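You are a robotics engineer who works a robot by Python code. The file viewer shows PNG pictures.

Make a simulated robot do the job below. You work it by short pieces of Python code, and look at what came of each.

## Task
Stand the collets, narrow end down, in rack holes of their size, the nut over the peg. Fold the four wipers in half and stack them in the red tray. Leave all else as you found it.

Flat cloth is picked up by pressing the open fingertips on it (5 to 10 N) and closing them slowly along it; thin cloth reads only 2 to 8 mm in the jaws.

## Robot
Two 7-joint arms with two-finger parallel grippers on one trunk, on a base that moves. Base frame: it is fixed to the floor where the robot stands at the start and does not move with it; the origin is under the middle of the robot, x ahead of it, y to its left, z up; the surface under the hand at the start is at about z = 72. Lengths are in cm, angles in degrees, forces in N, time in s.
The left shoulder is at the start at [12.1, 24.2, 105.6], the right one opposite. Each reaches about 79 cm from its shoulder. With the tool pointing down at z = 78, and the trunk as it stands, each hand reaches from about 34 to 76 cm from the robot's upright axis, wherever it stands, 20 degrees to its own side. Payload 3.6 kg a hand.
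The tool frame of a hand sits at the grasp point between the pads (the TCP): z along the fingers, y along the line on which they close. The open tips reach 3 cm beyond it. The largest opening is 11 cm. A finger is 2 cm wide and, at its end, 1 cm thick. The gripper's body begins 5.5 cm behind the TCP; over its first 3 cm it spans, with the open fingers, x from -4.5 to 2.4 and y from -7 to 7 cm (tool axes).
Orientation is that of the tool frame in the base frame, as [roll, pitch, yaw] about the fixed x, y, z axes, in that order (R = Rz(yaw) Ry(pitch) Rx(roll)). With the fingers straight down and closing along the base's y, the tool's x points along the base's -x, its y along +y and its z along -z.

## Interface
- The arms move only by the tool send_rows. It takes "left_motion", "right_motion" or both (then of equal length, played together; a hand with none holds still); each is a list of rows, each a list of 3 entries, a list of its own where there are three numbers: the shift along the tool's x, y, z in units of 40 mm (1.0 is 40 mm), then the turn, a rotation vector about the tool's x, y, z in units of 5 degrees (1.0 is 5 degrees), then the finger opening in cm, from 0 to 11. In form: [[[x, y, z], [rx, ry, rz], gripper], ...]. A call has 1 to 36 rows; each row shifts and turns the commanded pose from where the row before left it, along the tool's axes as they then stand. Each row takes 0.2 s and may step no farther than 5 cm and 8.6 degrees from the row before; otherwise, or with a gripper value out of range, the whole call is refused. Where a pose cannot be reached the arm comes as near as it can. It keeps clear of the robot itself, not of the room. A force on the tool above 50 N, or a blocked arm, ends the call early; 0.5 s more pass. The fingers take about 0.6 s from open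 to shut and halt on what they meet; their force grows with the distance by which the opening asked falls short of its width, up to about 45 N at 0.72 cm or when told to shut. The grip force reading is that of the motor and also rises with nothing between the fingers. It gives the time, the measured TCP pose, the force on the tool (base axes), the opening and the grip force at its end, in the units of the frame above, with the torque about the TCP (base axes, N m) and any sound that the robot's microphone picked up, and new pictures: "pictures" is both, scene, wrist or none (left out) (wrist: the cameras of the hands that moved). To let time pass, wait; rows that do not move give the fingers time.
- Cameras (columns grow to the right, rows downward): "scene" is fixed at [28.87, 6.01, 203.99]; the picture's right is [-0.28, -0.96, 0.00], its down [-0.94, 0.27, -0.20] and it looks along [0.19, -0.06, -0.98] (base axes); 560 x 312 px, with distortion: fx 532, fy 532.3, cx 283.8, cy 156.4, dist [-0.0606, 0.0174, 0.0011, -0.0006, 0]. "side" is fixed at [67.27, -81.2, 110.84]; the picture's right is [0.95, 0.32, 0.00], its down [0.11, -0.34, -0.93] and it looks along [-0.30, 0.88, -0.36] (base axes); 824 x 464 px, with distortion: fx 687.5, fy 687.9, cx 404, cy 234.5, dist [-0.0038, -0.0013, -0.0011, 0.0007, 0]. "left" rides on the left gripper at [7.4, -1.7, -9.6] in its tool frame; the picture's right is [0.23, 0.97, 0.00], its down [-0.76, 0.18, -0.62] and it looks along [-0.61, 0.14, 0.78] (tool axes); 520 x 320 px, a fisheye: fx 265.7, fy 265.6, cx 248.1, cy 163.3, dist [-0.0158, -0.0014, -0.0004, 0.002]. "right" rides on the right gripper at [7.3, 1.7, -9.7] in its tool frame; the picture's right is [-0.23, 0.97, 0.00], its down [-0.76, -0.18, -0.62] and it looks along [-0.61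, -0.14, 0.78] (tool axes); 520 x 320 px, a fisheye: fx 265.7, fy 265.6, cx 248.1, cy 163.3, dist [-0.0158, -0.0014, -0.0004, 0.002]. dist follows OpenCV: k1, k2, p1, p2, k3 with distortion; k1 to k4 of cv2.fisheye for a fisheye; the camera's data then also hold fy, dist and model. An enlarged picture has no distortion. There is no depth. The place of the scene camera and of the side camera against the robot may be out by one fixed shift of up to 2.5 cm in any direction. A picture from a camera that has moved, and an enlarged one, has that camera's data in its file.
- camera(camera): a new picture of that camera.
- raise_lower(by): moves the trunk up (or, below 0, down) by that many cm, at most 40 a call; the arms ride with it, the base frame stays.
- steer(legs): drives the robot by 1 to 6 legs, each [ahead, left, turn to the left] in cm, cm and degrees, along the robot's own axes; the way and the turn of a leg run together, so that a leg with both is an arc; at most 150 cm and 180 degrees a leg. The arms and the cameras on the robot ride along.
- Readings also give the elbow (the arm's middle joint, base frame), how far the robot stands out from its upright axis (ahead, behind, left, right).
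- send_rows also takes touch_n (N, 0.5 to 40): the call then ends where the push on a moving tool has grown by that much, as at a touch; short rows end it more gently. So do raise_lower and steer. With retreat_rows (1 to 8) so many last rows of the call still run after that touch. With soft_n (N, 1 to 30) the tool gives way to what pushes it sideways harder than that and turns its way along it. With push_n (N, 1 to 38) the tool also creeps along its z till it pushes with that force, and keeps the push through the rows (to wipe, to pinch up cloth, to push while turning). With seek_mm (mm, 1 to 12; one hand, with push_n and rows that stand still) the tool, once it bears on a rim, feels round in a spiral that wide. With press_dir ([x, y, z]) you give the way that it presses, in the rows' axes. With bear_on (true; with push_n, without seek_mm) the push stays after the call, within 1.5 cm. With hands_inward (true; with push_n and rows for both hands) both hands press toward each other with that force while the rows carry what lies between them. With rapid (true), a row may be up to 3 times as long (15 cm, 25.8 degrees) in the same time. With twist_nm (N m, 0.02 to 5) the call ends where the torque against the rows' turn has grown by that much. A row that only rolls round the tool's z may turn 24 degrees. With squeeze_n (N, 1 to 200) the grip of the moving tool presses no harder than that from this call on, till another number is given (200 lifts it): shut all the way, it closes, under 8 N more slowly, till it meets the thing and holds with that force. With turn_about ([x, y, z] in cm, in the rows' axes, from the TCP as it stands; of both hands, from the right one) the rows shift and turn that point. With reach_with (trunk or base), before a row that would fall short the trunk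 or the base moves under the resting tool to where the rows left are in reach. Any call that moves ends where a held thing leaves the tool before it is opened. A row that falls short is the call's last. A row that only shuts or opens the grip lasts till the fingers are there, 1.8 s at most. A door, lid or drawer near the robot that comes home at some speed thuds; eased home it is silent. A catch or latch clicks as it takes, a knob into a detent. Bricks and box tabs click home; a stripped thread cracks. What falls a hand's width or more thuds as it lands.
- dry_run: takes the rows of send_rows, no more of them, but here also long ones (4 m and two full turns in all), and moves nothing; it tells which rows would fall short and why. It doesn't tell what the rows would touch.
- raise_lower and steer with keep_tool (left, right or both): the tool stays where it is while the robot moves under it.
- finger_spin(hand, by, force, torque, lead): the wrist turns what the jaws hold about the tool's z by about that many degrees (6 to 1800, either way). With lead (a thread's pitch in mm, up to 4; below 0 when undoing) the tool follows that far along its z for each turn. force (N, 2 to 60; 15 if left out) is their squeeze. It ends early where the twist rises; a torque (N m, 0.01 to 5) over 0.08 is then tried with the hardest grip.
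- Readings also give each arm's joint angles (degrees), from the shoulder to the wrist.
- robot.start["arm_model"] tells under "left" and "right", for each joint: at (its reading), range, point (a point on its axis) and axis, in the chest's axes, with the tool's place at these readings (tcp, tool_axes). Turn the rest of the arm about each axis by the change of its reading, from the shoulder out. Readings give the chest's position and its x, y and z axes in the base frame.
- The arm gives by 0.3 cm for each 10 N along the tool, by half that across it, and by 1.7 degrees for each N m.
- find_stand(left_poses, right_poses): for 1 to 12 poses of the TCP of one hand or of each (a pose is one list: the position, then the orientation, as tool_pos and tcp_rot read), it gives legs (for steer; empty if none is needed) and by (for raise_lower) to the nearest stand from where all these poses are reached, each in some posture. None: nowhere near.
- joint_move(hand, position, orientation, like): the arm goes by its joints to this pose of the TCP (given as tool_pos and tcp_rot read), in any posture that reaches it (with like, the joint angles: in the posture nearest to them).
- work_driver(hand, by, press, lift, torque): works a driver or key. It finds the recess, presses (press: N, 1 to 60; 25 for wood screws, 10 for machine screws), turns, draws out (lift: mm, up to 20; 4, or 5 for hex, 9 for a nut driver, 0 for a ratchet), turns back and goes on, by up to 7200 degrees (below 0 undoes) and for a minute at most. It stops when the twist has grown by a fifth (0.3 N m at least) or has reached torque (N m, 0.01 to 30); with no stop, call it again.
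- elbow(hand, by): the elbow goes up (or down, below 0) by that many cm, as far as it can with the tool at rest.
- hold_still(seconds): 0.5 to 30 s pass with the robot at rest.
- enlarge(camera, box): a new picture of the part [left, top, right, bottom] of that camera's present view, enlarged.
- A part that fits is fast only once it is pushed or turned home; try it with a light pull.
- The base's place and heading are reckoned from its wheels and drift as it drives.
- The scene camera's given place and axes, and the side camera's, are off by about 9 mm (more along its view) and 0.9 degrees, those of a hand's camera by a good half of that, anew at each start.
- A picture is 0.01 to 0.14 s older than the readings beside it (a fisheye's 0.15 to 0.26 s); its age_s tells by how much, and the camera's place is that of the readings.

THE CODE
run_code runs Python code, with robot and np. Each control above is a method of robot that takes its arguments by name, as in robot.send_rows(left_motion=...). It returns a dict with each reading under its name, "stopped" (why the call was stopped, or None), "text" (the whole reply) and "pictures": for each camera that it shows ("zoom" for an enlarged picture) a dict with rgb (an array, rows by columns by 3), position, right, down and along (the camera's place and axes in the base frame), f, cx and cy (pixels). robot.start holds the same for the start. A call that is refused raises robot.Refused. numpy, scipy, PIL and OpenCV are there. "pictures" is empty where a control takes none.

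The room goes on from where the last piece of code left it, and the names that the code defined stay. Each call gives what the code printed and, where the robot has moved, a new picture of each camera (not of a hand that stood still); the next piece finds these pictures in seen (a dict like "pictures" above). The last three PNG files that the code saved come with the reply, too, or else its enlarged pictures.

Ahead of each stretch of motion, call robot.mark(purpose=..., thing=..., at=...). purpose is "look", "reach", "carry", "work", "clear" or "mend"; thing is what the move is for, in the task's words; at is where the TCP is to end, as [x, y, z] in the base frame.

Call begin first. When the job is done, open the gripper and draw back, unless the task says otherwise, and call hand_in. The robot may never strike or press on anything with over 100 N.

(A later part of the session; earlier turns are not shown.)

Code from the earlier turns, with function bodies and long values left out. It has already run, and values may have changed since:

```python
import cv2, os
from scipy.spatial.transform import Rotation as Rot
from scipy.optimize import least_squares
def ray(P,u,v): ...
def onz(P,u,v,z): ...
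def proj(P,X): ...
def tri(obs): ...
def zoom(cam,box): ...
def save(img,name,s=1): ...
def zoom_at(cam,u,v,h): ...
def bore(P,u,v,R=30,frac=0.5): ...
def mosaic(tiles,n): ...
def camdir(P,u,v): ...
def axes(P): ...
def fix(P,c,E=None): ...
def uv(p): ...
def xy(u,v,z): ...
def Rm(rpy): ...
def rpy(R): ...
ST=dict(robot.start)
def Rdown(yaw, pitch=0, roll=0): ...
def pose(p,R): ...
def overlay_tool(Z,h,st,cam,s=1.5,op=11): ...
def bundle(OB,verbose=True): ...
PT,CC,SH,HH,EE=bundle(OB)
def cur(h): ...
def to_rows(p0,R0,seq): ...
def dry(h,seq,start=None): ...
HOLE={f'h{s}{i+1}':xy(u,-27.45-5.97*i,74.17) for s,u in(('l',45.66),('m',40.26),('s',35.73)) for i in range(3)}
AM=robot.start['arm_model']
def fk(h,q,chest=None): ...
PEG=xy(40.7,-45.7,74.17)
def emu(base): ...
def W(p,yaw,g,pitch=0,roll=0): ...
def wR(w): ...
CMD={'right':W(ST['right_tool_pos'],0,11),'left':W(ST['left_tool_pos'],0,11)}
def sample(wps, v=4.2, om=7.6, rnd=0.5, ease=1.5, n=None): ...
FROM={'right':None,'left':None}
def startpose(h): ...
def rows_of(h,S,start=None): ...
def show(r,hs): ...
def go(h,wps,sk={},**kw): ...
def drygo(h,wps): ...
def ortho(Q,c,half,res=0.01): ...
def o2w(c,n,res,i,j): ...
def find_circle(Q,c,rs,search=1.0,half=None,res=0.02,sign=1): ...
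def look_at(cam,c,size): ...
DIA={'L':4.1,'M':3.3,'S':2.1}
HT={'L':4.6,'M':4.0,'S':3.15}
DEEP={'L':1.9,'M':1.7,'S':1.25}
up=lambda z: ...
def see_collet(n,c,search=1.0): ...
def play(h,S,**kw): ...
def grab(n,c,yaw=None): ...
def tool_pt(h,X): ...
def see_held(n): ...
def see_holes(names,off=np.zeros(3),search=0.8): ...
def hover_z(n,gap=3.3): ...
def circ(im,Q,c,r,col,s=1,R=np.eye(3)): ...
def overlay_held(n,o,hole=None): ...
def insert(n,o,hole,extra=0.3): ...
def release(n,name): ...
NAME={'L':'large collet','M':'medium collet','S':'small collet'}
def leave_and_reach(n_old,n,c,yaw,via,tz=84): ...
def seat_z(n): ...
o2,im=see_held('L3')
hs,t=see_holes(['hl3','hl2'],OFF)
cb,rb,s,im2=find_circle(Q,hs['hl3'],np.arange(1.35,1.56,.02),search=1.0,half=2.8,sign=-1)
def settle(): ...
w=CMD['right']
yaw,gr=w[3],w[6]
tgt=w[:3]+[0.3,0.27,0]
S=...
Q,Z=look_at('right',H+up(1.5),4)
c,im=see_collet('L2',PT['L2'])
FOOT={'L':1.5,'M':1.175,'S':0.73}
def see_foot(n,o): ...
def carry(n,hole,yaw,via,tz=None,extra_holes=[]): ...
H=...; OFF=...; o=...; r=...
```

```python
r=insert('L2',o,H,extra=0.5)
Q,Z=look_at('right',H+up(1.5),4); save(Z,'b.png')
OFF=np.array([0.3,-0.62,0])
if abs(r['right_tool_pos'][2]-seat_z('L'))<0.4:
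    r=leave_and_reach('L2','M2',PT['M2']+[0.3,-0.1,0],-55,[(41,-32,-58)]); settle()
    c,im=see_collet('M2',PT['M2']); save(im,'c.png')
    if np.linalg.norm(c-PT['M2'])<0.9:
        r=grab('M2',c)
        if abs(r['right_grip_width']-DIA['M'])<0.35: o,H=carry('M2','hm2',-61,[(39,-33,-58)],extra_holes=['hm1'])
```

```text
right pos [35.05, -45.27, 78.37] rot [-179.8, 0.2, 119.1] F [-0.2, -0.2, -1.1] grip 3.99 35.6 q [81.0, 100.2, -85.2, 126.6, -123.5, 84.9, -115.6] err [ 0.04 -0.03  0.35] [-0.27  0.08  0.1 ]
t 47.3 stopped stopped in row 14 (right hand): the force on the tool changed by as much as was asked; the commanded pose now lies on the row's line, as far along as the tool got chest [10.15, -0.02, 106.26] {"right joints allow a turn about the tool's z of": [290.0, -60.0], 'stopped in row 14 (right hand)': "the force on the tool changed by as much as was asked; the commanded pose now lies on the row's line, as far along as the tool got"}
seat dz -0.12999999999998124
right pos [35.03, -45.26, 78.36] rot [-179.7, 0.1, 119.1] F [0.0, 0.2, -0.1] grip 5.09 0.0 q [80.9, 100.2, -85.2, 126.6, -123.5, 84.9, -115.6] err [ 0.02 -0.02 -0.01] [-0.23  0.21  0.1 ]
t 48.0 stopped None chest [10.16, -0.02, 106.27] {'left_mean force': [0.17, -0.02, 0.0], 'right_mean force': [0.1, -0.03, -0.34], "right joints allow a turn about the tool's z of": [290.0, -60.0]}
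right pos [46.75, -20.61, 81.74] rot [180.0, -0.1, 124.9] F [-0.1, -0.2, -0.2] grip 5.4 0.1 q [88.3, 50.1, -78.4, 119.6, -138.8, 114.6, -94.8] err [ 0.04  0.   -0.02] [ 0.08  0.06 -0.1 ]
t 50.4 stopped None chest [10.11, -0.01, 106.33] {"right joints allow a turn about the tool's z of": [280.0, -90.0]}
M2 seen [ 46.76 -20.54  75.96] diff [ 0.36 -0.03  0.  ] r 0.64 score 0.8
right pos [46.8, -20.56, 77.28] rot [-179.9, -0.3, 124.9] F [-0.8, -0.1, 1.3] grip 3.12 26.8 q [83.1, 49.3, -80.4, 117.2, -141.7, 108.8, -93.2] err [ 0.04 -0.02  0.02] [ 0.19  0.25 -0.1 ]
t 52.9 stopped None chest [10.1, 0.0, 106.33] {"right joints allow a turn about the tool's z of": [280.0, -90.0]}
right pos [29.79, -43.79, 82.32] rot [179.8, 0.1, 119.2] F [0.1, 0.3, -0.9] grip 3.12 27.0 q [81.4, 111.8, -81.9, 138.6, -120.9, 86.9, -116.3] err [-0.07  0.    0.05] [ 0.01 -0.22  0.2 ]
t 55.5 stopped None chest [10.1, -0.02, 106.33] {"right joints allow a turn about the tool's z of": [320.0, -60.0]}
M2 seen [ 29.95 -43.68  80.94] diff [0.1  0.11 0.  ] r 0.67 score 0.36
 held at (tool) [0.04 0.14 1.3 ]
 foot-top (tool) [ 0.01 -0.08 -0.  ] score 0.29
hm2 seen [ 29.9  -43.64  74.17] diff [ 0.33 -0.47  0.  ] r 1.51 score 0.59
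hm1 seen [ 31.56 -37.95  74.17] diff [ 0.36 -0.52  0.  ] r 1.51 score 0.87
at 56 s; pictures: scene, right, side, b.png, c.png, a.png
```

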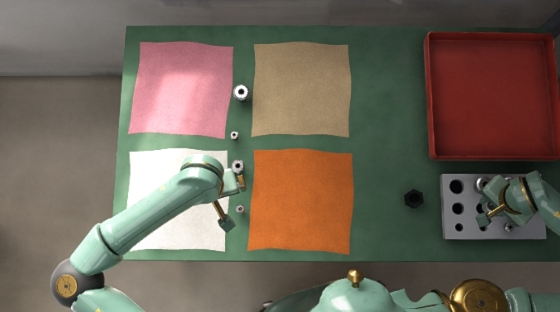

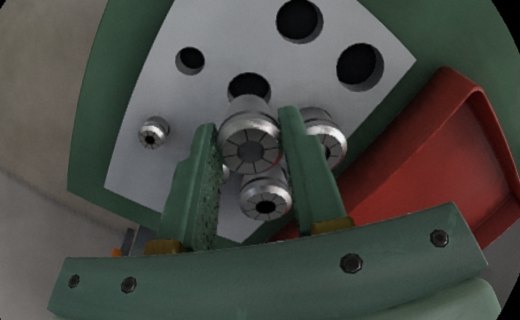

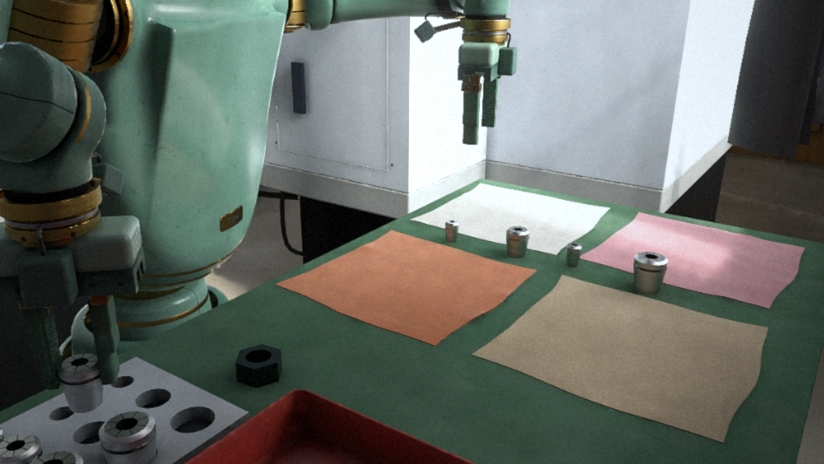

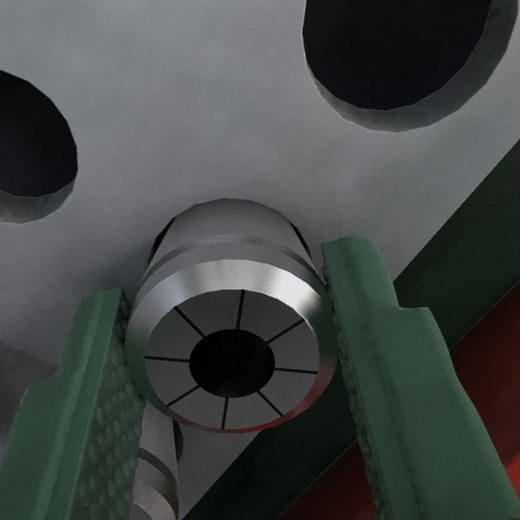

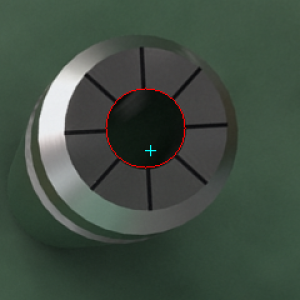

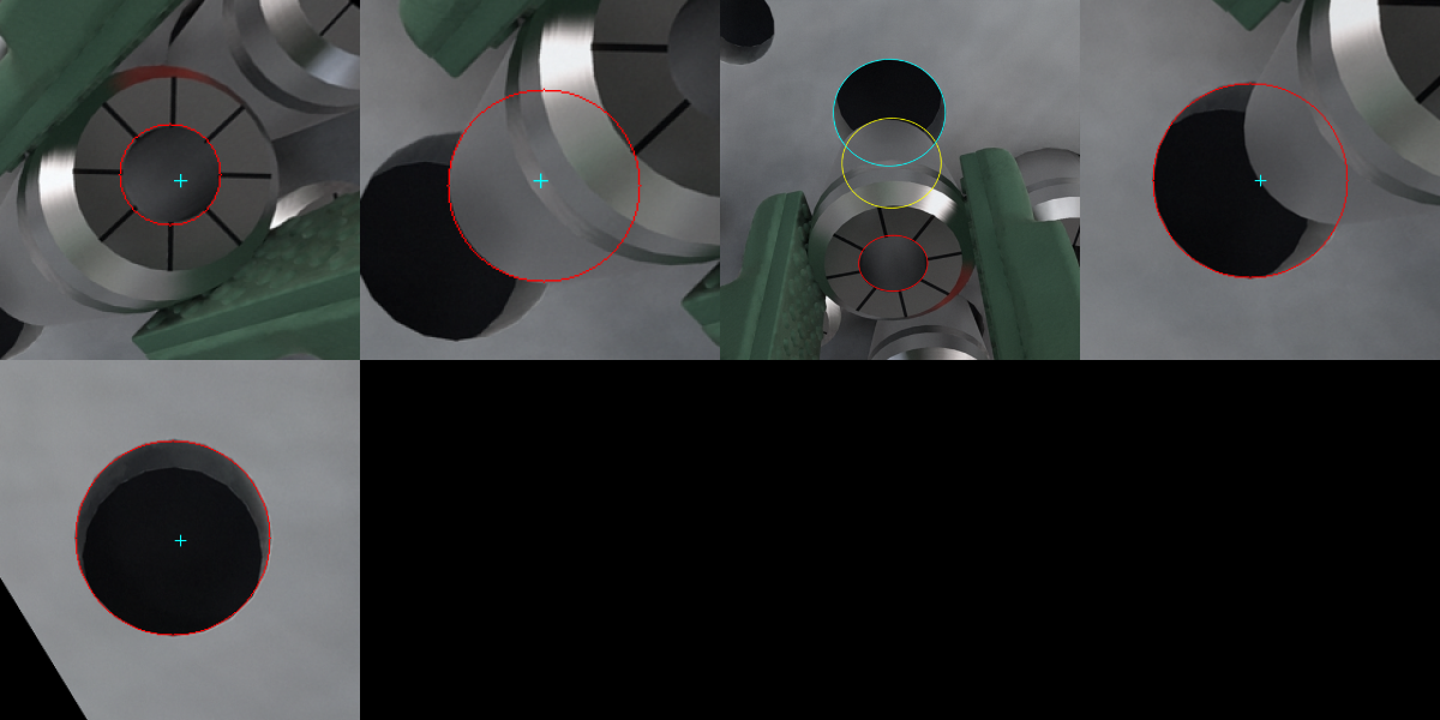

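```python
r=insert('M2',o,H,extra=0.5)
if abs(r['right_tool_pos'][2]-seat_z('M'))<0.4:
    w=release('M2','medium collet'); 
    play('right',np.vstack([w,sample([w,W([w[0],w[1],84],w[3],w[6])])]))
ZL=zoom('left',[260,0,520,320]); save((255*(ZL['rgb']/255.)**0.7),'a.png',2)
ZS=zoom('side',[240,0,824,300]); save((255*(ZS['rgb']/255.)**0.7),'b.png',1.6)
ZC=zoom('scene',[0,0,280,312]); save((255*(ZC['rgb']/255.)**0.7),'c.png',2)
```

```text
right pos [29.85, -43.75, 78.04] rot [179.9, 0.0, 118.8] F [-0.2, -0.4, -1.1] grip 3.12 26.2 q [80.3, 108.3, -90.0, 136.3, -125.5, 79.4, -110.7] err [0.04 0.   0.42] [ 0.05 -0.09 -0.2 ]
t 59.2 stopped stopped in row 13 (right hand): the force on the tool changed by as much as was asked; the commanded pose now lies on the row's line, as far along as the tool got chest [10.14, -0.02, 106.26] {"right joints allow a turn about the tool's z of": [320.0, -60.0], 'stopped in row 13 (right hand)': "the force on the tool changed by as much as was asked; the commanded pose now lies on the row's line, as far along as the tool got"}
seat dz -0.05999999999998806
right pos [29.78, -43.73, 83.96] rot [179.9, 0.1, 118.8] F [0.1, 0.0, -0.4] grip 4.31 0.0 q [81.5, 112.9, -78.1, 139.2, -118.9, 89.9, -117.8] err [-0.03  0.02 -0.04] [-0.04 -0.14 -0.2 ]
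t 60.8 stopped None chest [10.14, -0.02, 106.26] {"right joints allow a turn about the tool's z of": [330.0, -60.0]}
at 61 s; pictures: scene, right, side, a.png, b.png, c.png
```

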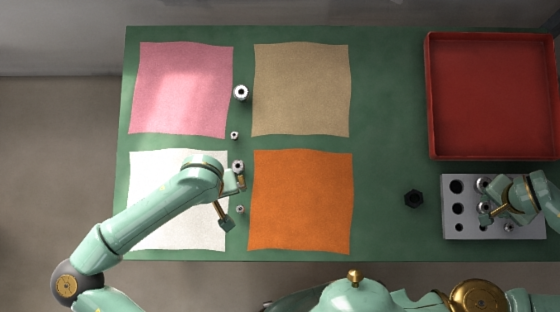

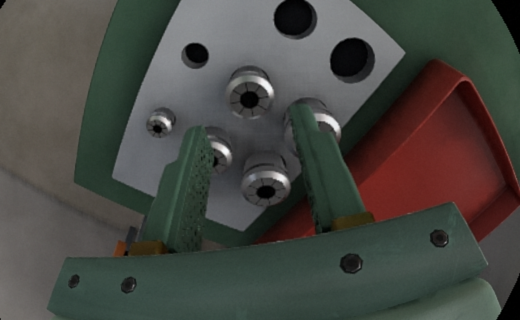

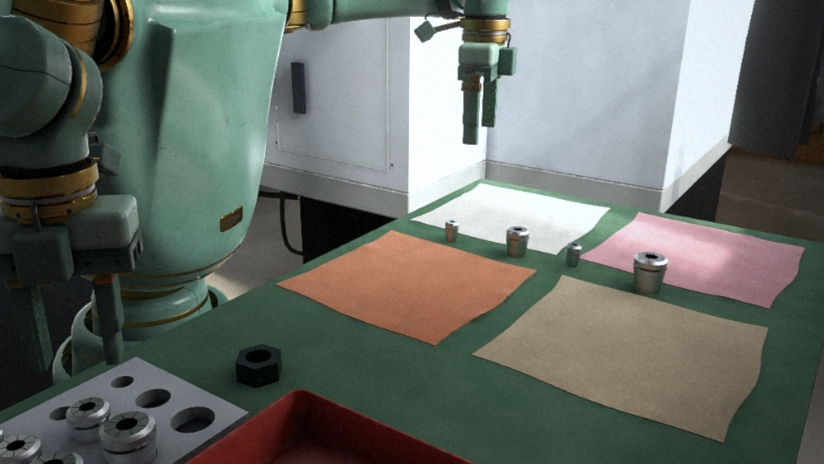

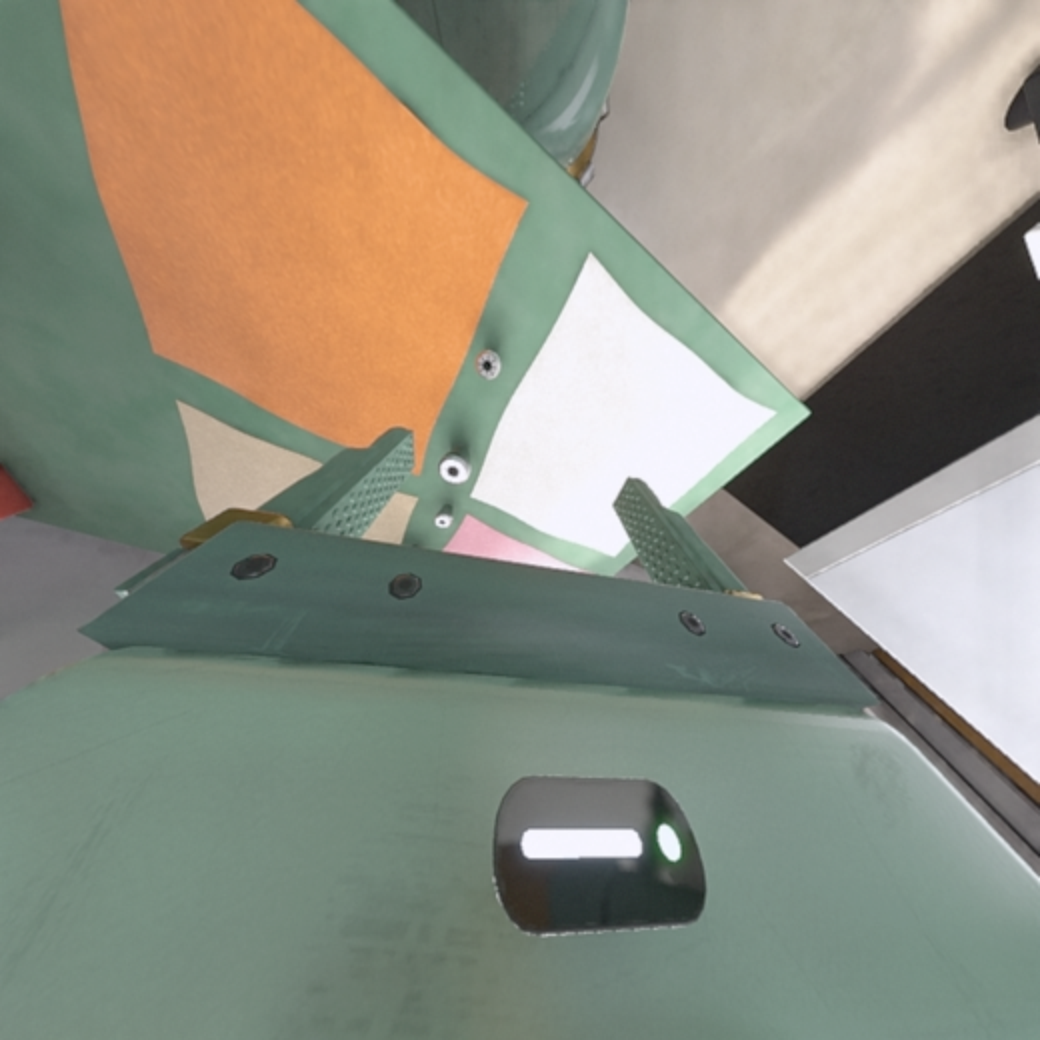

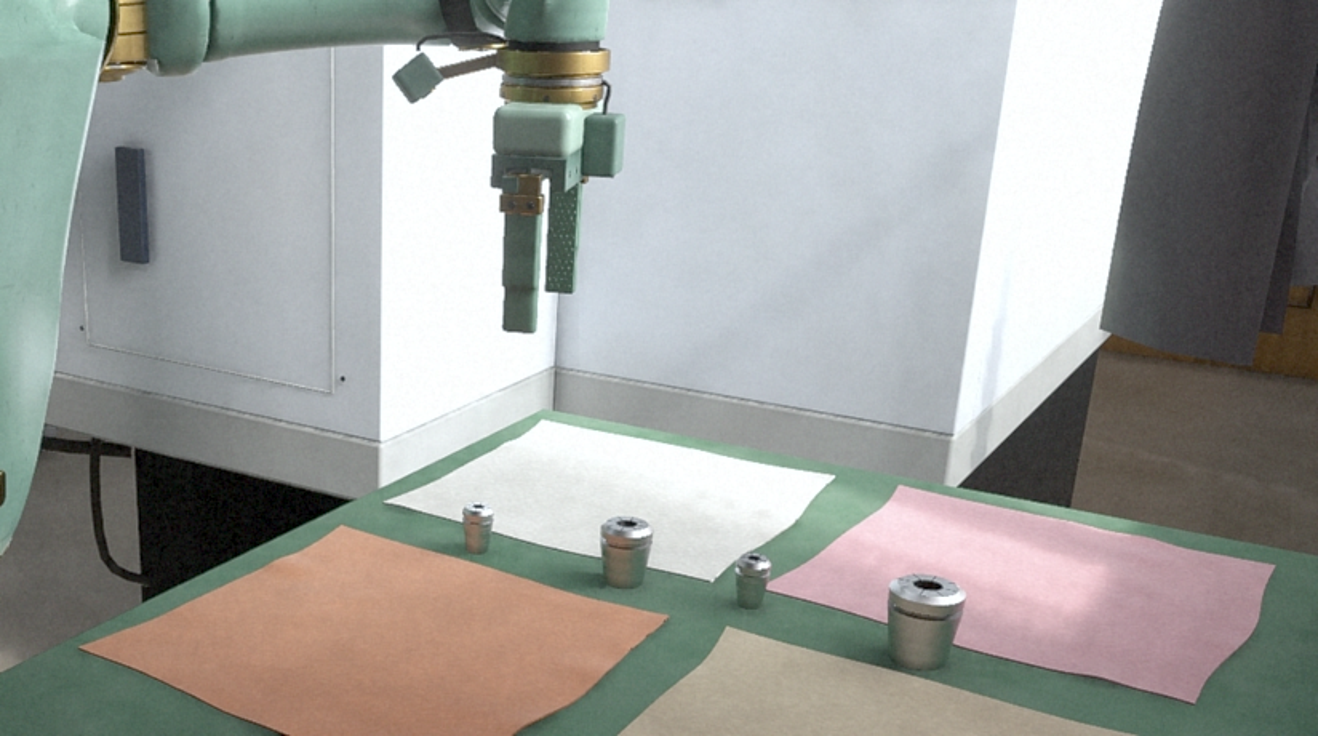

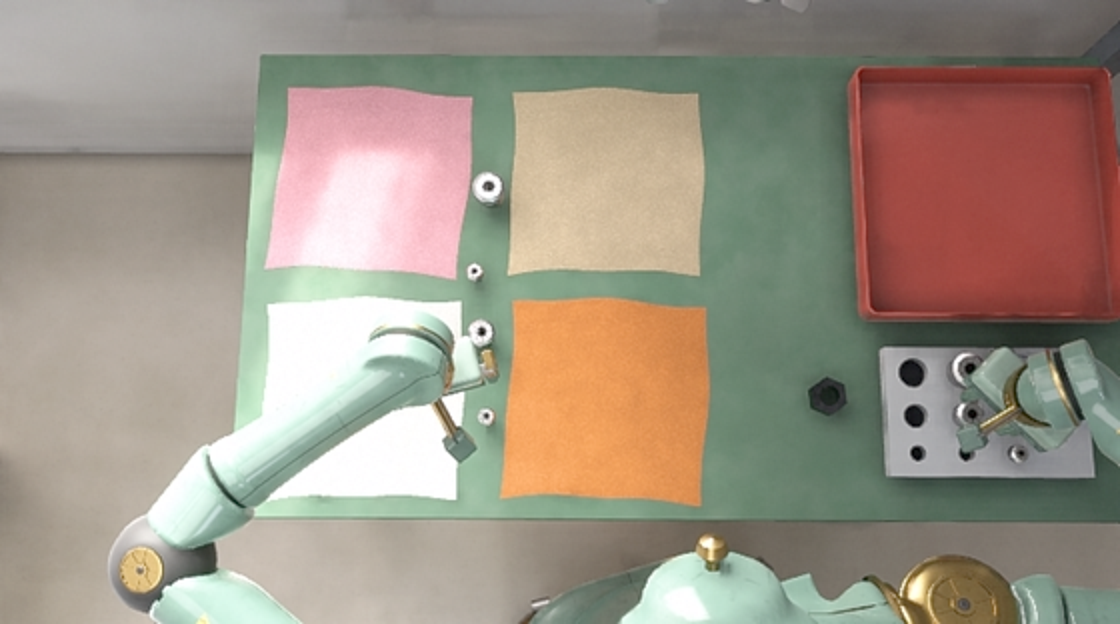

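```python
X,e=tri([(fix(ZS,'side'),955/1.6,436/1.6),(fix(ZL,'left'),810/2,576/2)]); print('machine corner',uv(X),e)
print('machine front corner',uv(onz(fix(ZS,'side'),381/1.6,441/1.6,X[2])))
print('floor left edge',uv(onz(fix(ZC,'scene'),0,240,0)),'wall foot',uv(onz(fix(ZC,'scene'),50,77,0)))
def chest_at(base):
    Rb=Rm([0,0,base[2]]); b=xy(base[0],base[1],0)
    return b+Rb@np.array([10.2,0,106.1]), Rb@np.array(robot.start['chest axes']).T
def ik(h,p,R,q0,chest,ez=None):
    lo,hi=np.array(AM[h]['range']).T
    def res(q):
        pp,RR,pts=fk(h,q,chest)
        return np.r_[(pp-p)*3,np.degrees(Rot.from_matrix(RR@R.T).as_rotvec()),(q-q0)*0.004,0.02*(pts[3][2]-(ez or p[2]+15))]
    s=least_squares(res,np.clip(q0,lo+.01,hi-.01),bounds=(lo,hi),max_nfev=60); pp,RR,pts=fk(h,s.x,chest)
    return s.x,np.linalg.norm(pp-p),pts
qR=np.array([92.0,42.8,-78.9,99.9,-137.6,113.9,-103.8])
for base in [(2,22,-5),(2.5,25,-10),(3,28,-15.9)]:
    ch=chest_at(base); print(base)
    for n,p,yaw in [('L1',PT['L1']+up(1.1),-55),('L1h',PT['L1']+up(7),-55),('S1',PT['S1']+up(1.7),-55),('S2',PT['S2']+up(1.7),-55),('nut',PT['nut']+up(2),-80),('hl1',HOLE['hl1']+up(4),-61),('hs1',HOLE['hs1']+up(4),-61),('hs2',HOLE['hs2']+up(4),-61),('hs2',HOLE['hs2']+up(4),-151),('peg',PEG+up(9),-130)]:
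        q,e,pts=ik('right',p,Rdown(yaw),qR,ch); print('  ',n,yaw,q.round(0),round(e,2))
```

```text
machine corner [ 46.49 128.59  53.89] [0.4, 0.4]
machine front corner [-9.12 88.21 53.89]
floor left edge [ 35.66 125.26   0.  ] wall foot [101.69 111.83   0.  ]
(2, 22, -5)
   L1 -55 [  91.    7.  -75.   48. -144.  108. -126.] 0.0
   L1h -55 [  98.    9.  -78.   51. -140.  114. -126.] 0.0
   S1 -55 [  85.   16.  -77.   82. -149.  114. -105.] 0.0
   S2 -55 [  80.   21.  -85.  121. -155.  122.  -75.] 0.0
   nut -80 [ 110.  105. -115.  128. -130.   88. -106.] 0.0
   hl1 -61 [ 111.  107. -109.  108. -123.   92. -149.] 0.0
   hs1 -61 [ 116.  128. -111.  123. -133.   99. -158.] 0.0
   hs2 -61 [ 117.  127. -109.  111. -130.   99. -169.] 0.0
   hs2 -151 [ 126.  129. -112.  111. -138.  107.  -84.] 0.0
   peg -130 [ 113.  111. -100.   74. -124.  104. -124.] 0.0
(2.5, 25, -10)
   L1 -55 [  92.    3.  -76.   44. -144.  107. -129.] 0.0
   L1h -55 [  99.    4.  -79.   48. -140.  113. -130.] 0.0
   S1 -55 [  86.   13.  -78.   81. -148.  114. -108.] 0.0
   S2 -55 [  81.   20.  -86.  122. -155.  122.  -78.] 0.0
   nut -80 [  98.   98. -104.  123. -126.   84. -108.] 0.0
   hl1 -61 [ 101.   99. -101.  103. -119.   88. -151.] 0.0
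   hs1 -61 [ 116.  120. -111.  118. -130.   97. -158.] 0.0
   hs2 -61 [ 116.  119. -110.  105. -127.   96. -170.] 0.0
   hs2 -151 [ 126.  121. -114.  105. -134.  104.  -84.] 0.0
   peg -130 [ 105.  101.  -96.   66. -118.  100. -126.] 0.0
(3, 28, -15.9)
   L1 -55 [  93.   -5.  -77.   35. -143.  105. -135.] 0.0
   L1h -55 [  99.   -3.  -79.   40. -140.  112. -135.] 0.0
   S1 -55 [  86.    9.  -79.   78. -148.  113. -112.] 0.0
   S2 -55 [  82.   19.  -87.  121. -154.  121.  -82.] 0.0
   nut -80 [  84.   90.  -88.  117. -124.   85. -112.] 0.0
   hl1 -61 [  86.   90.  -85.   96. -118.   89. -155.] 0.0
   hs1 -61 [ 111.  109. -109.  112. -125.   92. -158.] 0.0
   hs2 -61 [ 111.  107. -109.   99. -121.   91. -170.] 0.0
   hs2 -151 [ 121.  109. -115.   99. -125.   96.  -82.] 0.0
   peg -130 [  89.   89.  -79.   55. -117.  101. -131.] 0.0
at 61 s; pictures: none, as the robot has not moved
```

```python
FS=fix(ZS,'side')
print([uv(onz(FS,a/1.6,b/1.6,53.9)) for a,b in[(60,372),(381,441),(555,368),(955,436)]])
def base_now():
    c=np.array(ST['chest position']); A=np.array(ST['chest axes']); hd=np.degrees(np.arctan2(-A[1][0],A[1][1]))
    return np.array(ST['robot x, y, heading']),c,hd
def leg_to(u,v,hd):
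    b,c,h0=base_now(); p0=c-Rm([0,0,h0])@[10.2,0,0]; d=xy(u,v,0)-p0; d[2]=0; t=hd-h0
    l=Rm([0,0,-(h0+t/2)])@d/np.sinc(np.radians(t/2)/np.pi)
    return [float(l[0]),float(l[1]),float(t)]
def resync(h):
    # the commanded pose rides with the base: take it from the reading
    p,R=cur(h); w=CMD[h]; 
    dz=np.degrees(Rot.from_matrix(R@wR(w).T).as_rotvec())[2]
    w[:3]=p; w[3]+=dz; FROM[h]=(p.copy(),wR(w))
def drive(legs,**kw):
    r=robot.steer(legs=legs,**kw); ST.update(r)
    for h in('left','right'): resync(h)
    show(r,['left','right']); print(r['robot x, y, heading'],r['stands out']); return r
lg=leg_to(2,22,-5); print(lg)
robot.mark(purpose='reach',thing='small collet',at=[float(a) for a in PT['S2']+up(1.75)])
r=drive([lg])
```

```text
[array([-61.9 ,  88.43,  53.9 ]), array([-9.11, 88.2 , 53.9 ]), array([ -7.71, 129.59,  53.9 ]), array([ 46.4 , 129.84,  53.9 ])]
[7.1053305153184105, 20.96682398698739, -5.0]
left pos [58.05, 33.26, 90.59] rot [179.8, -0.3, 174.4] F [0.0, -0.1, 0.1] grip 11.0 0.1 q [107.0, 42.9, -83.6, 114.6, 133.7, -118.6, 111.8] err [0. 0. 0.] [ 0.23  0.28 -0.  ]
right pos [34.05, -25.55, 83.95] rot [179.9, 0.0, 113.6] F [0.1, 0.0, -0.1] grip 4.31 0.0 q [81.4, 112.8, -78.1, 139.1, -118.9, 90.0, -117.8] err [0. 0. 0.] [ 0.04 -0.09 -0.  ]
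t 62.5 stopped None chest [18.4, 19.77, 106.27] {}
[8.21, 20.83, -5.2] [54.0, 31.0, 50.0, 61.0]
at 63 s; pictures: scene, right, left, side
```

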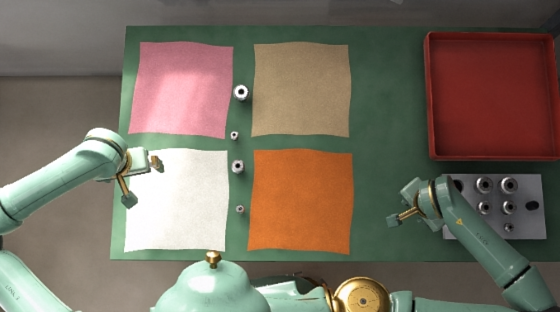

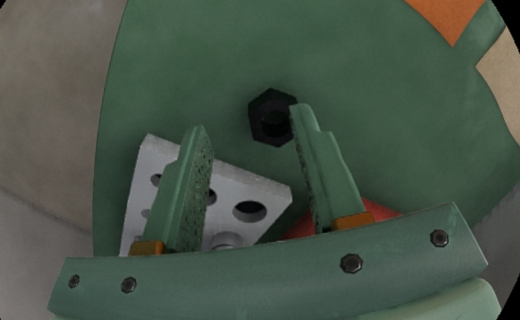

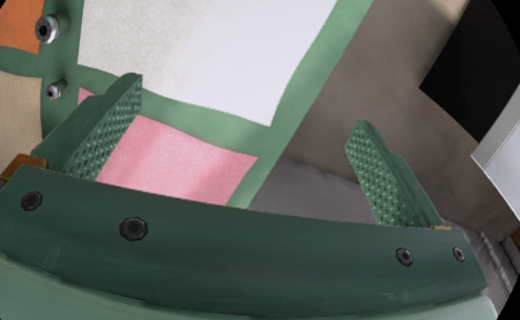

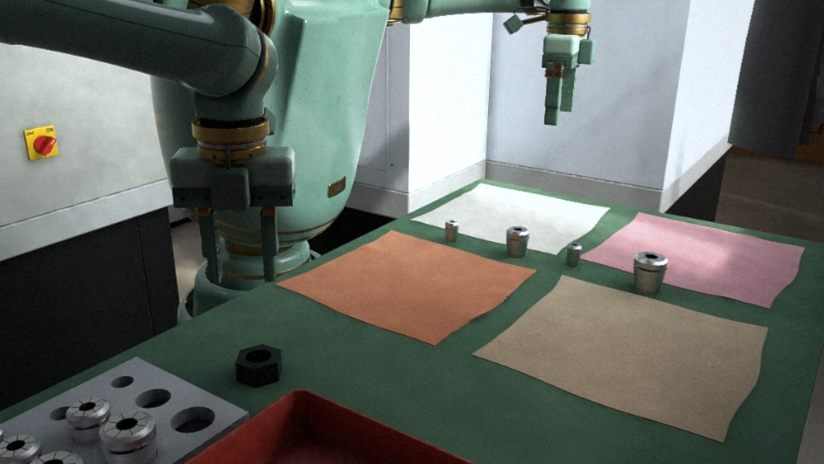

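```python
hs,t=see_holes(['hl1','hm1'],OFF,search=1.5); save(np.hstack(t),'a.png')
def trip(n,hole,yawp,yawh,via):
    w=CMD['right']; g=PT[n]+up(3-DEEP[n[0]]); H=HOLE[hole]; H=np.array([H[0],H[1],seat_z(n[0])])
    s=[W([a,b,84],yawp,5) for a,b in via[::-1]]+[W(g+up(4.5),yawp,5),W(g,yawp,5),W(g+up(6),yawp,5)]
    s+=[W([a,b,84.5],yawp+(yawh-yawp)*(i+1)/(len(via)+1),5) for i,(a,b) in enumerate(via)]+[W(H+up(6),yawh,5),W(H,yawh,5),W(H+up(6),yawh,5)]
    return s
print(drygo('right',trip('S2','hs2',-61,-61,[(47,0),(42,-20)])))
print(drygo('right',trip('S2','hs2',-100,-151,[(47,0),(42,-20)])))
print(drygo('right',trip('S1','hs1',-55,-61,[(45,-14)])))
print(drygo('right',trip('M1','hm1',-55,-61,[(45,-14)])))
print(drygo('right',trip('L1','hl1',-50,-61,[(52,-18)])))
```

```text
hl1 seen [ 36.65 -39.13  74.17] diff [ 0.26 -0.22  0.  ] r 1.81 score 0.78
hm1 seen [ 31.6  -37.65  74.17] diff [ 0.4  -0.22  0.  ] r 1.47 score 0.34
every row is in reach
every row is in reach
every row is in reach
every row is in reach
every row is in reach
at 63 s; pictures: scene, side, a.png
```

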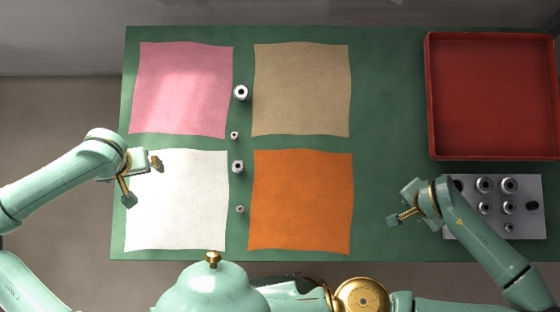

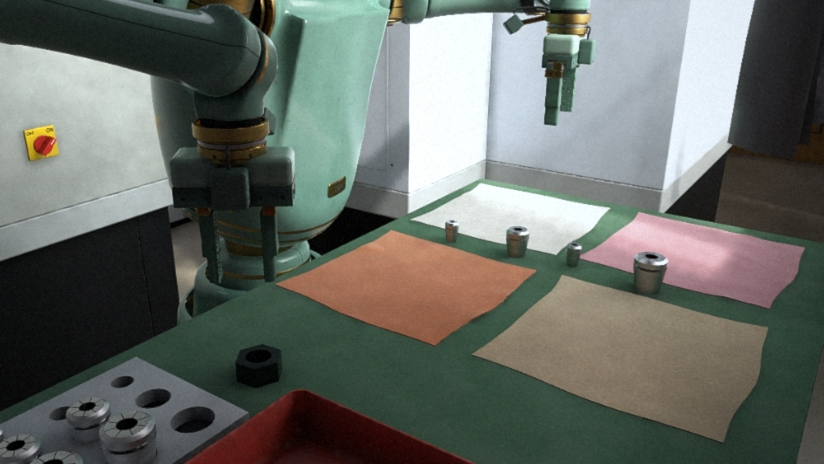

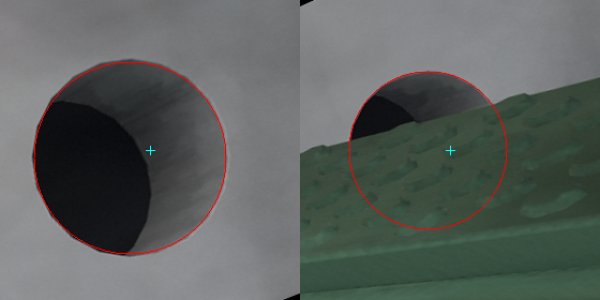

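```python
n='S2'; g=PT[n]+[0.2,0.3,0]+up(3-DEEP['S'])
robot.mark(purpose='reach',thing='small collet',at=list(map(float,g)))
r=go('right',[W([43,-17,84],-64,4.3),W([47,-2,84],-62,4.3),W(g+up(4.5),-60,4.3)]); settle()
c,im=see_collet(n,PT[n],1.5); save(im,'c.png')
OFF=np.array([0.3,-0.3,0])
if np.linalg.norm(c-PT[n])<1.2:
    r=grab(n,c)
    if abs(r['right_grip_width']-DIA['S'])<0.35: o,H=carry(n,'hs2',-67,[(47,-2),(42,-20)] and [(47,-2,-62),(42,-20,-65)],extra_holes=['hs1'])
```

```text
right pos [45.96, 13.72, 81.4] rot [179.9, 0.2, 119.8] F [0.3, -0.1, 0.1] grip 4.31 0.0 q [89.5, 20.1, -85.0, 123.6, -145.6, 121.4, -64.8] err [0.06 0.07 0.04] [-0.12 -0.19 -0.2 ]
t 65.3 stopped None chest [18.45, 19.84, 106.25] {"right joints allow a turn about the tool's z of": [250.0, -130.0]}
S2 seen [45.95 13.79 75.11] diff [0.26 0.44 0.  ] r 0.4 score 0.85
right pos [46.03, 13.83, 76.92] rot [179.8, 0.3, 119.8] F [1.3, -0.9, 1.6] grip 1.94 27.4 q [86.8, 20.3, -91.2, 121.1, -147.5, 113.5, -61.8] err [0.08 0.04 0.06] [-0.16 -0.32 -0.2 ]
t 68.0 stopped None chest [18.44, 19.79, 106.3] {"right joints allow a turn about the tool's z of": [250.0, -130.0]}
right pos [25.61, -42.11, 81.93] rot [179.9, 0.2, 113.0] F [0.2, 0.3, -0.5] grip 1.94 26.8 q [91.6, 125.3, -93.7, 111.5, -112.8, 85.7, -157.4] err [0.1  0.12 0.06] [-0.15 -0.17  0.  ]
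t 72.8 stopped None chest [18.42, 19.77, 106.31] {"right joints allow a turn about the tool's z of": [360.0, -10.0]}
S2 seen [ 25.13 -42.28  80.18] diff [-0.49 -0.16  0.  ] r 0.39 score 0.46
 held at (tool) [ 0.04 -0.52  1.75]
 foot-top (tool) [ 0.21 -0.12 -0.  ] score 0.25
hs2 seen [ 25.51 -42.49  74.17] diff [ 0.3  -0.56  0.  ] r 1.0 score 0.64
hs1 seen [ 27.17 -36.8   74.17] diff [ 0.33 -0.61  0.  ] r 1.0 score 0.87
at 73 s; pictures: scene, right, side, c.png, a.png
```

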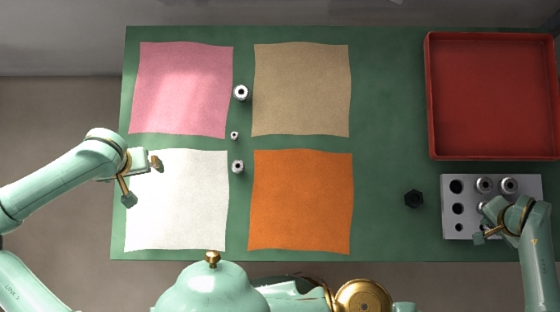

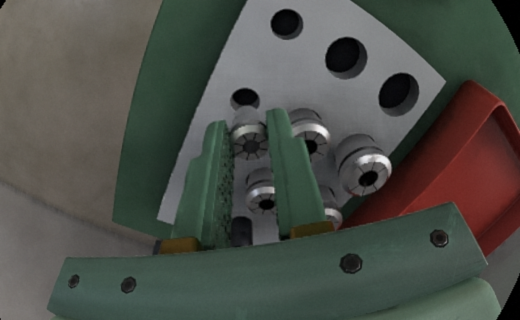

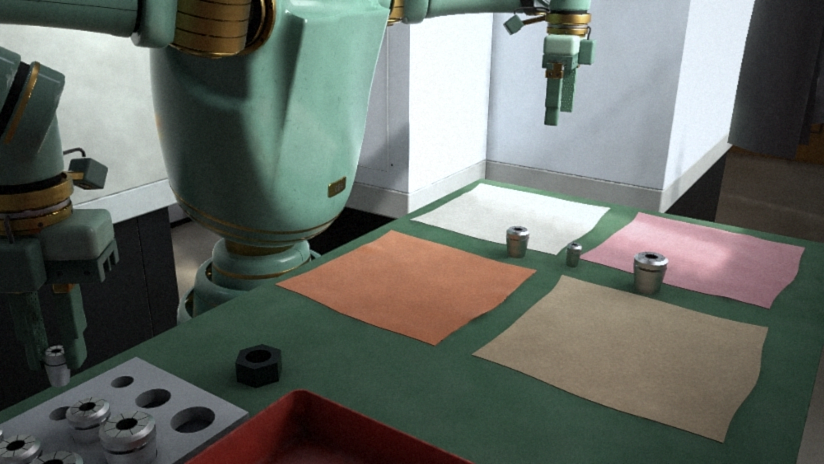

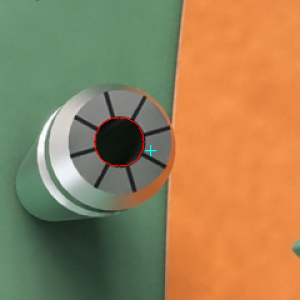

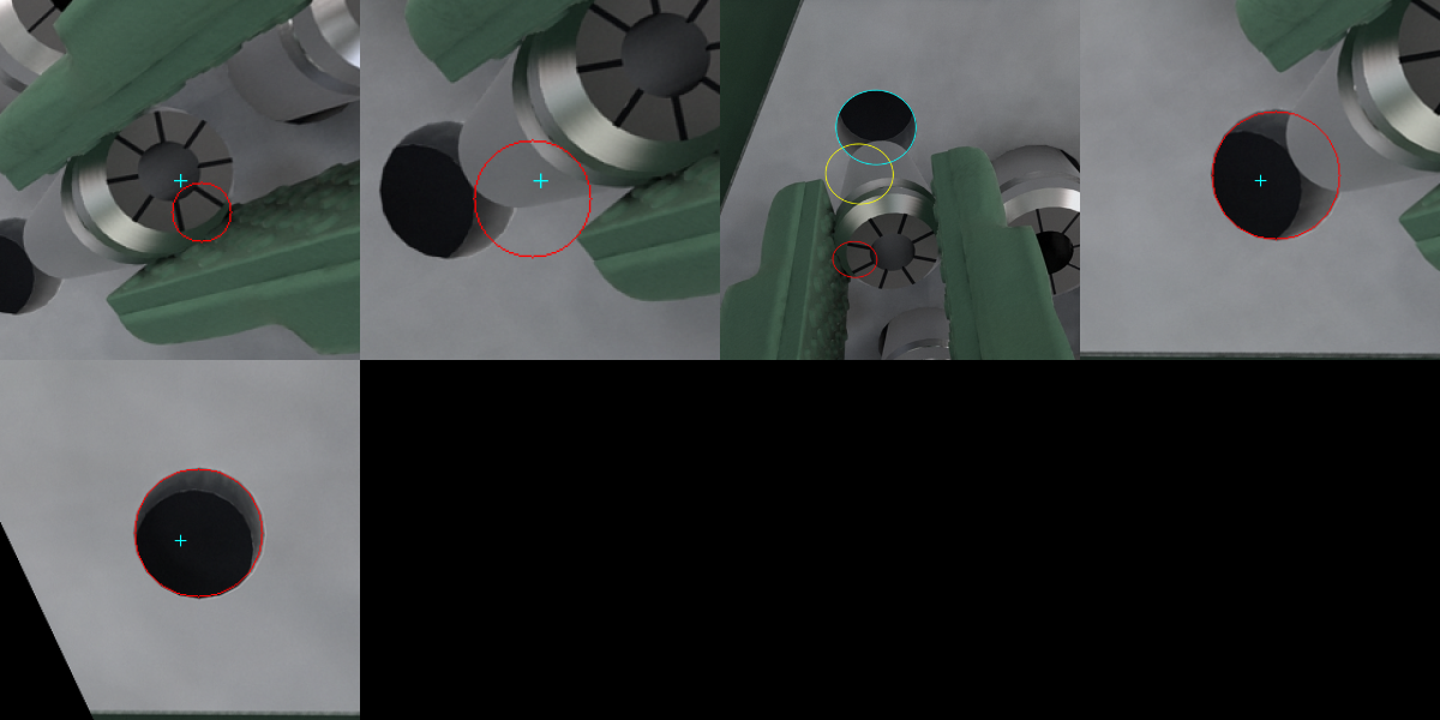

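```python
def see_held(n):
    p,R=cur('right'); c=p+R@[0.05,0.14,3-DEEP[n[0]]]
    c2,im=see_collet(n,c,0.25); o=tool_pt('right',c2); print(' held at (tool)',o); return o,im
o,im=see_held(n); f,imf=see_foot(n,o)
save(mosaic([im,imf,cv2.resize(overlay_held(n,o,H),(300,300))],3),'a.png',1.4)
```

```text
S2 seen [ 25.77 -41.99  80.18] diff [0.04 0.02 0.  ] r 0.42 score 0.38
 held at (tool) [0.05 0.18 1.75]
 foot-top (tool) [-0.18  0.15  0.  ] score 0.18
at 73 s; pictures: a.png
```

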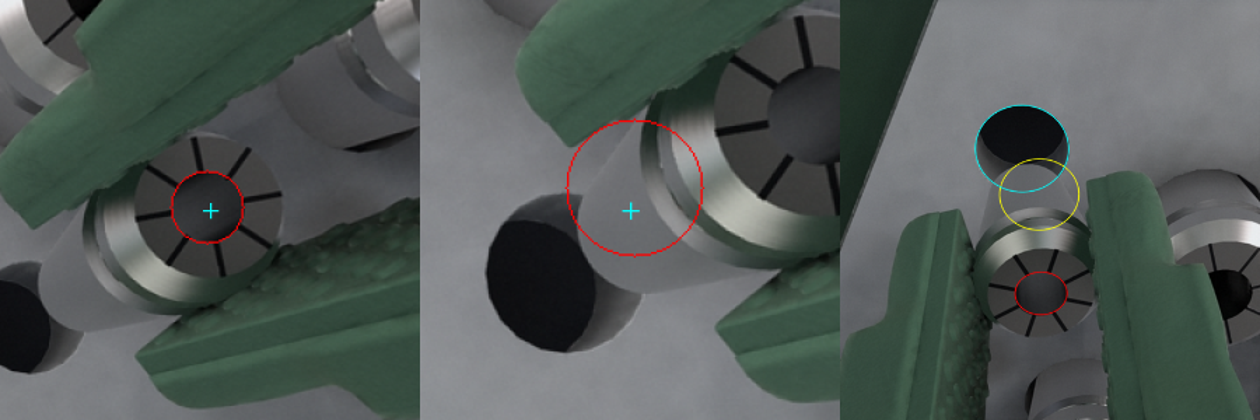

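```python
o=np.array([0.03,0.01,1.75])
r=insert(n,o,H,extra=0.5)
Q,Z=look_at('right',H+up(1),3.5); save(Z,'b.png')
def grab(n,c,yaw=None):
    w=CMD['right']; yaw=w[3] if yaw is None else yaw
    p,R=cur('right')
    g=c+up(3-DEEP[n[0]])-wR(w)@[0.03,0.15,0]; g[:2]+=(w[:3]-p)[:2]
    S=sample([w,W(g+up(2.2),yaw,w[6]),W(g,yaw,w[6])],v=2.5,ease=1.2)
    S=np.vstack([S,W(g,yaw,DIA[n[0]]-0.7)])
    return play('right',S)
OFF=np.array([0.2,-0.65,0])
if abs(r['right_tool_pos'][2]-seat_z('S'))<0.4:
    r=leave_and_reach('S2','S1',PT['S1']+[0.3,0.3,0],-55,[(44,-17,-61)]); n='S1'; settle()
    c,im=see_collet(n,PT[n],1.5); save(im,'c.png')
    if np.linalg.norm(c-PT[n])<1.2:
        r=grab(n,c)
        if abs(r['right_grip_width']-DIA['S'])<0.35: o,H=carry(n,'hs1',-63,[(44,-16,-60)],extra_holes=['hm1'])
```

```text
right pos [25.49, -42.54, 77.66] rot [179.9, 0.3, 113.1] F [-0.7, -0.1, 1.8] grip 1.94 27.3 q [93.9, 122.6, -102.1, 108.7, -113.1, 78.3, -154.8] err [0.1  0.1  0.43] [-0.24 -0.21  0.1 ]
t 76.6 stopped stopped in row 14 (right hand): the force on the tool changed by as much as was asked; the commanded pose now lies on the row's line, as far along as the tool got chest [18.44, 19.85, 106.24] {"right joints allow a turn about the tool's z of": [360.0, -20.0], 'stopped in row 14 (right hand)': "the force on the tool changed by as much as was asked; the commanded pose now lies on the row's line, as far along as the tool got"}
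seat dz -0.04000000000000625
right pos [25.46, -42.43, 77.61] rot [180.0, 0.2, 113.1] F [0.2, 0.0, 0.1] grip 3.14 0.0 q [93.9, 122.7, -102.2, 109.0, -113.2, 78.2, -154.6] err [ 0.07  0.21 -0.05] [-0.18 -0.08  0.1 ]
t 77.2 stopped None chest [18.45, 19.83, 106.23] {'left_mean force': [0.25, 0.09, 0.08], 'right_mean force': [-0.12, -0.18, 0.79], "right joints allow a turn about the tool's z of": [360.0, -20.0]}
right pos [64.14, 10.45, 81.47] rot [179.8, 0.2, 124.7] F [0.2, -0.1, 0.2] grip 4.12 0.0 q [96.7, 17.1, -86.0, 84.1, -134.8, 109.6, -98.5] err [0.11 0.09 0.1 ] [-0.05 -0.28 -0.3 ]
t 82.2 stopped None chest [18.46, 19.82, 106.33] {"right joints allow a turn about the tool's z of": [280.0, -80.0]}
S1 seen [64.2  10.43 75.12] diff [0.47 0.38 0.  ] r 0.4 score 0.87
right pos [64.1, 10.35, 76.94] rot [179.9, 0.1, 124.7] F [0.3, -0.1, 0.0] grip 1.92 27.0 q [91.2, 16.5, -86.3, 81.8, -137.8, 105.7, -98.2] err [0.15 0.08 0.07] [-0.02 -0.14 -0.3 ]
t 84.9 stopped None chest [18.46, 19.82, 106.34] {"right joints allow a turn about the tool's z of": [280.0, -80.0]}
right pos [27.09, -36.77, 81.87] rot [179.8, -0.1, 117.1] F [0.0, -0.1, -0.2] grip 1.92 26.5 q [89.0, 126.0, -92.1, 122.8, -114.2, 84.0, -150.0] err [0.05 0.07 0.  ] [ 0.18 -0.13  0.1 ]
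t 89.1 stopped None chest [18.47, 19.79, 106.18] {"right joints allow a turn about the tool's z of": [350.0, -20.0]}
S1 seen [ 27.24 -36.69  80.13] diff [ 0.05 -0.02  0.  ] r 0.42 score 0.39
 held at (tool) [0.01 0.17 1.75]
 foot-top (tool) [ 0.3  -0.25 -0.  ] score 0.21
hs1 seen [ 27.2  -36.71  74.17] diff [ 0.35 -0.52  0.  ] r 1.0 score 0.7
hm1 seen [ 31.57 -37.95  74.17] diff [ 0.37 -0.52  0.  ] r 1.49 score 0.5
at 90 s; pictures: scene, right, side, b.png, c.png, a.png
```

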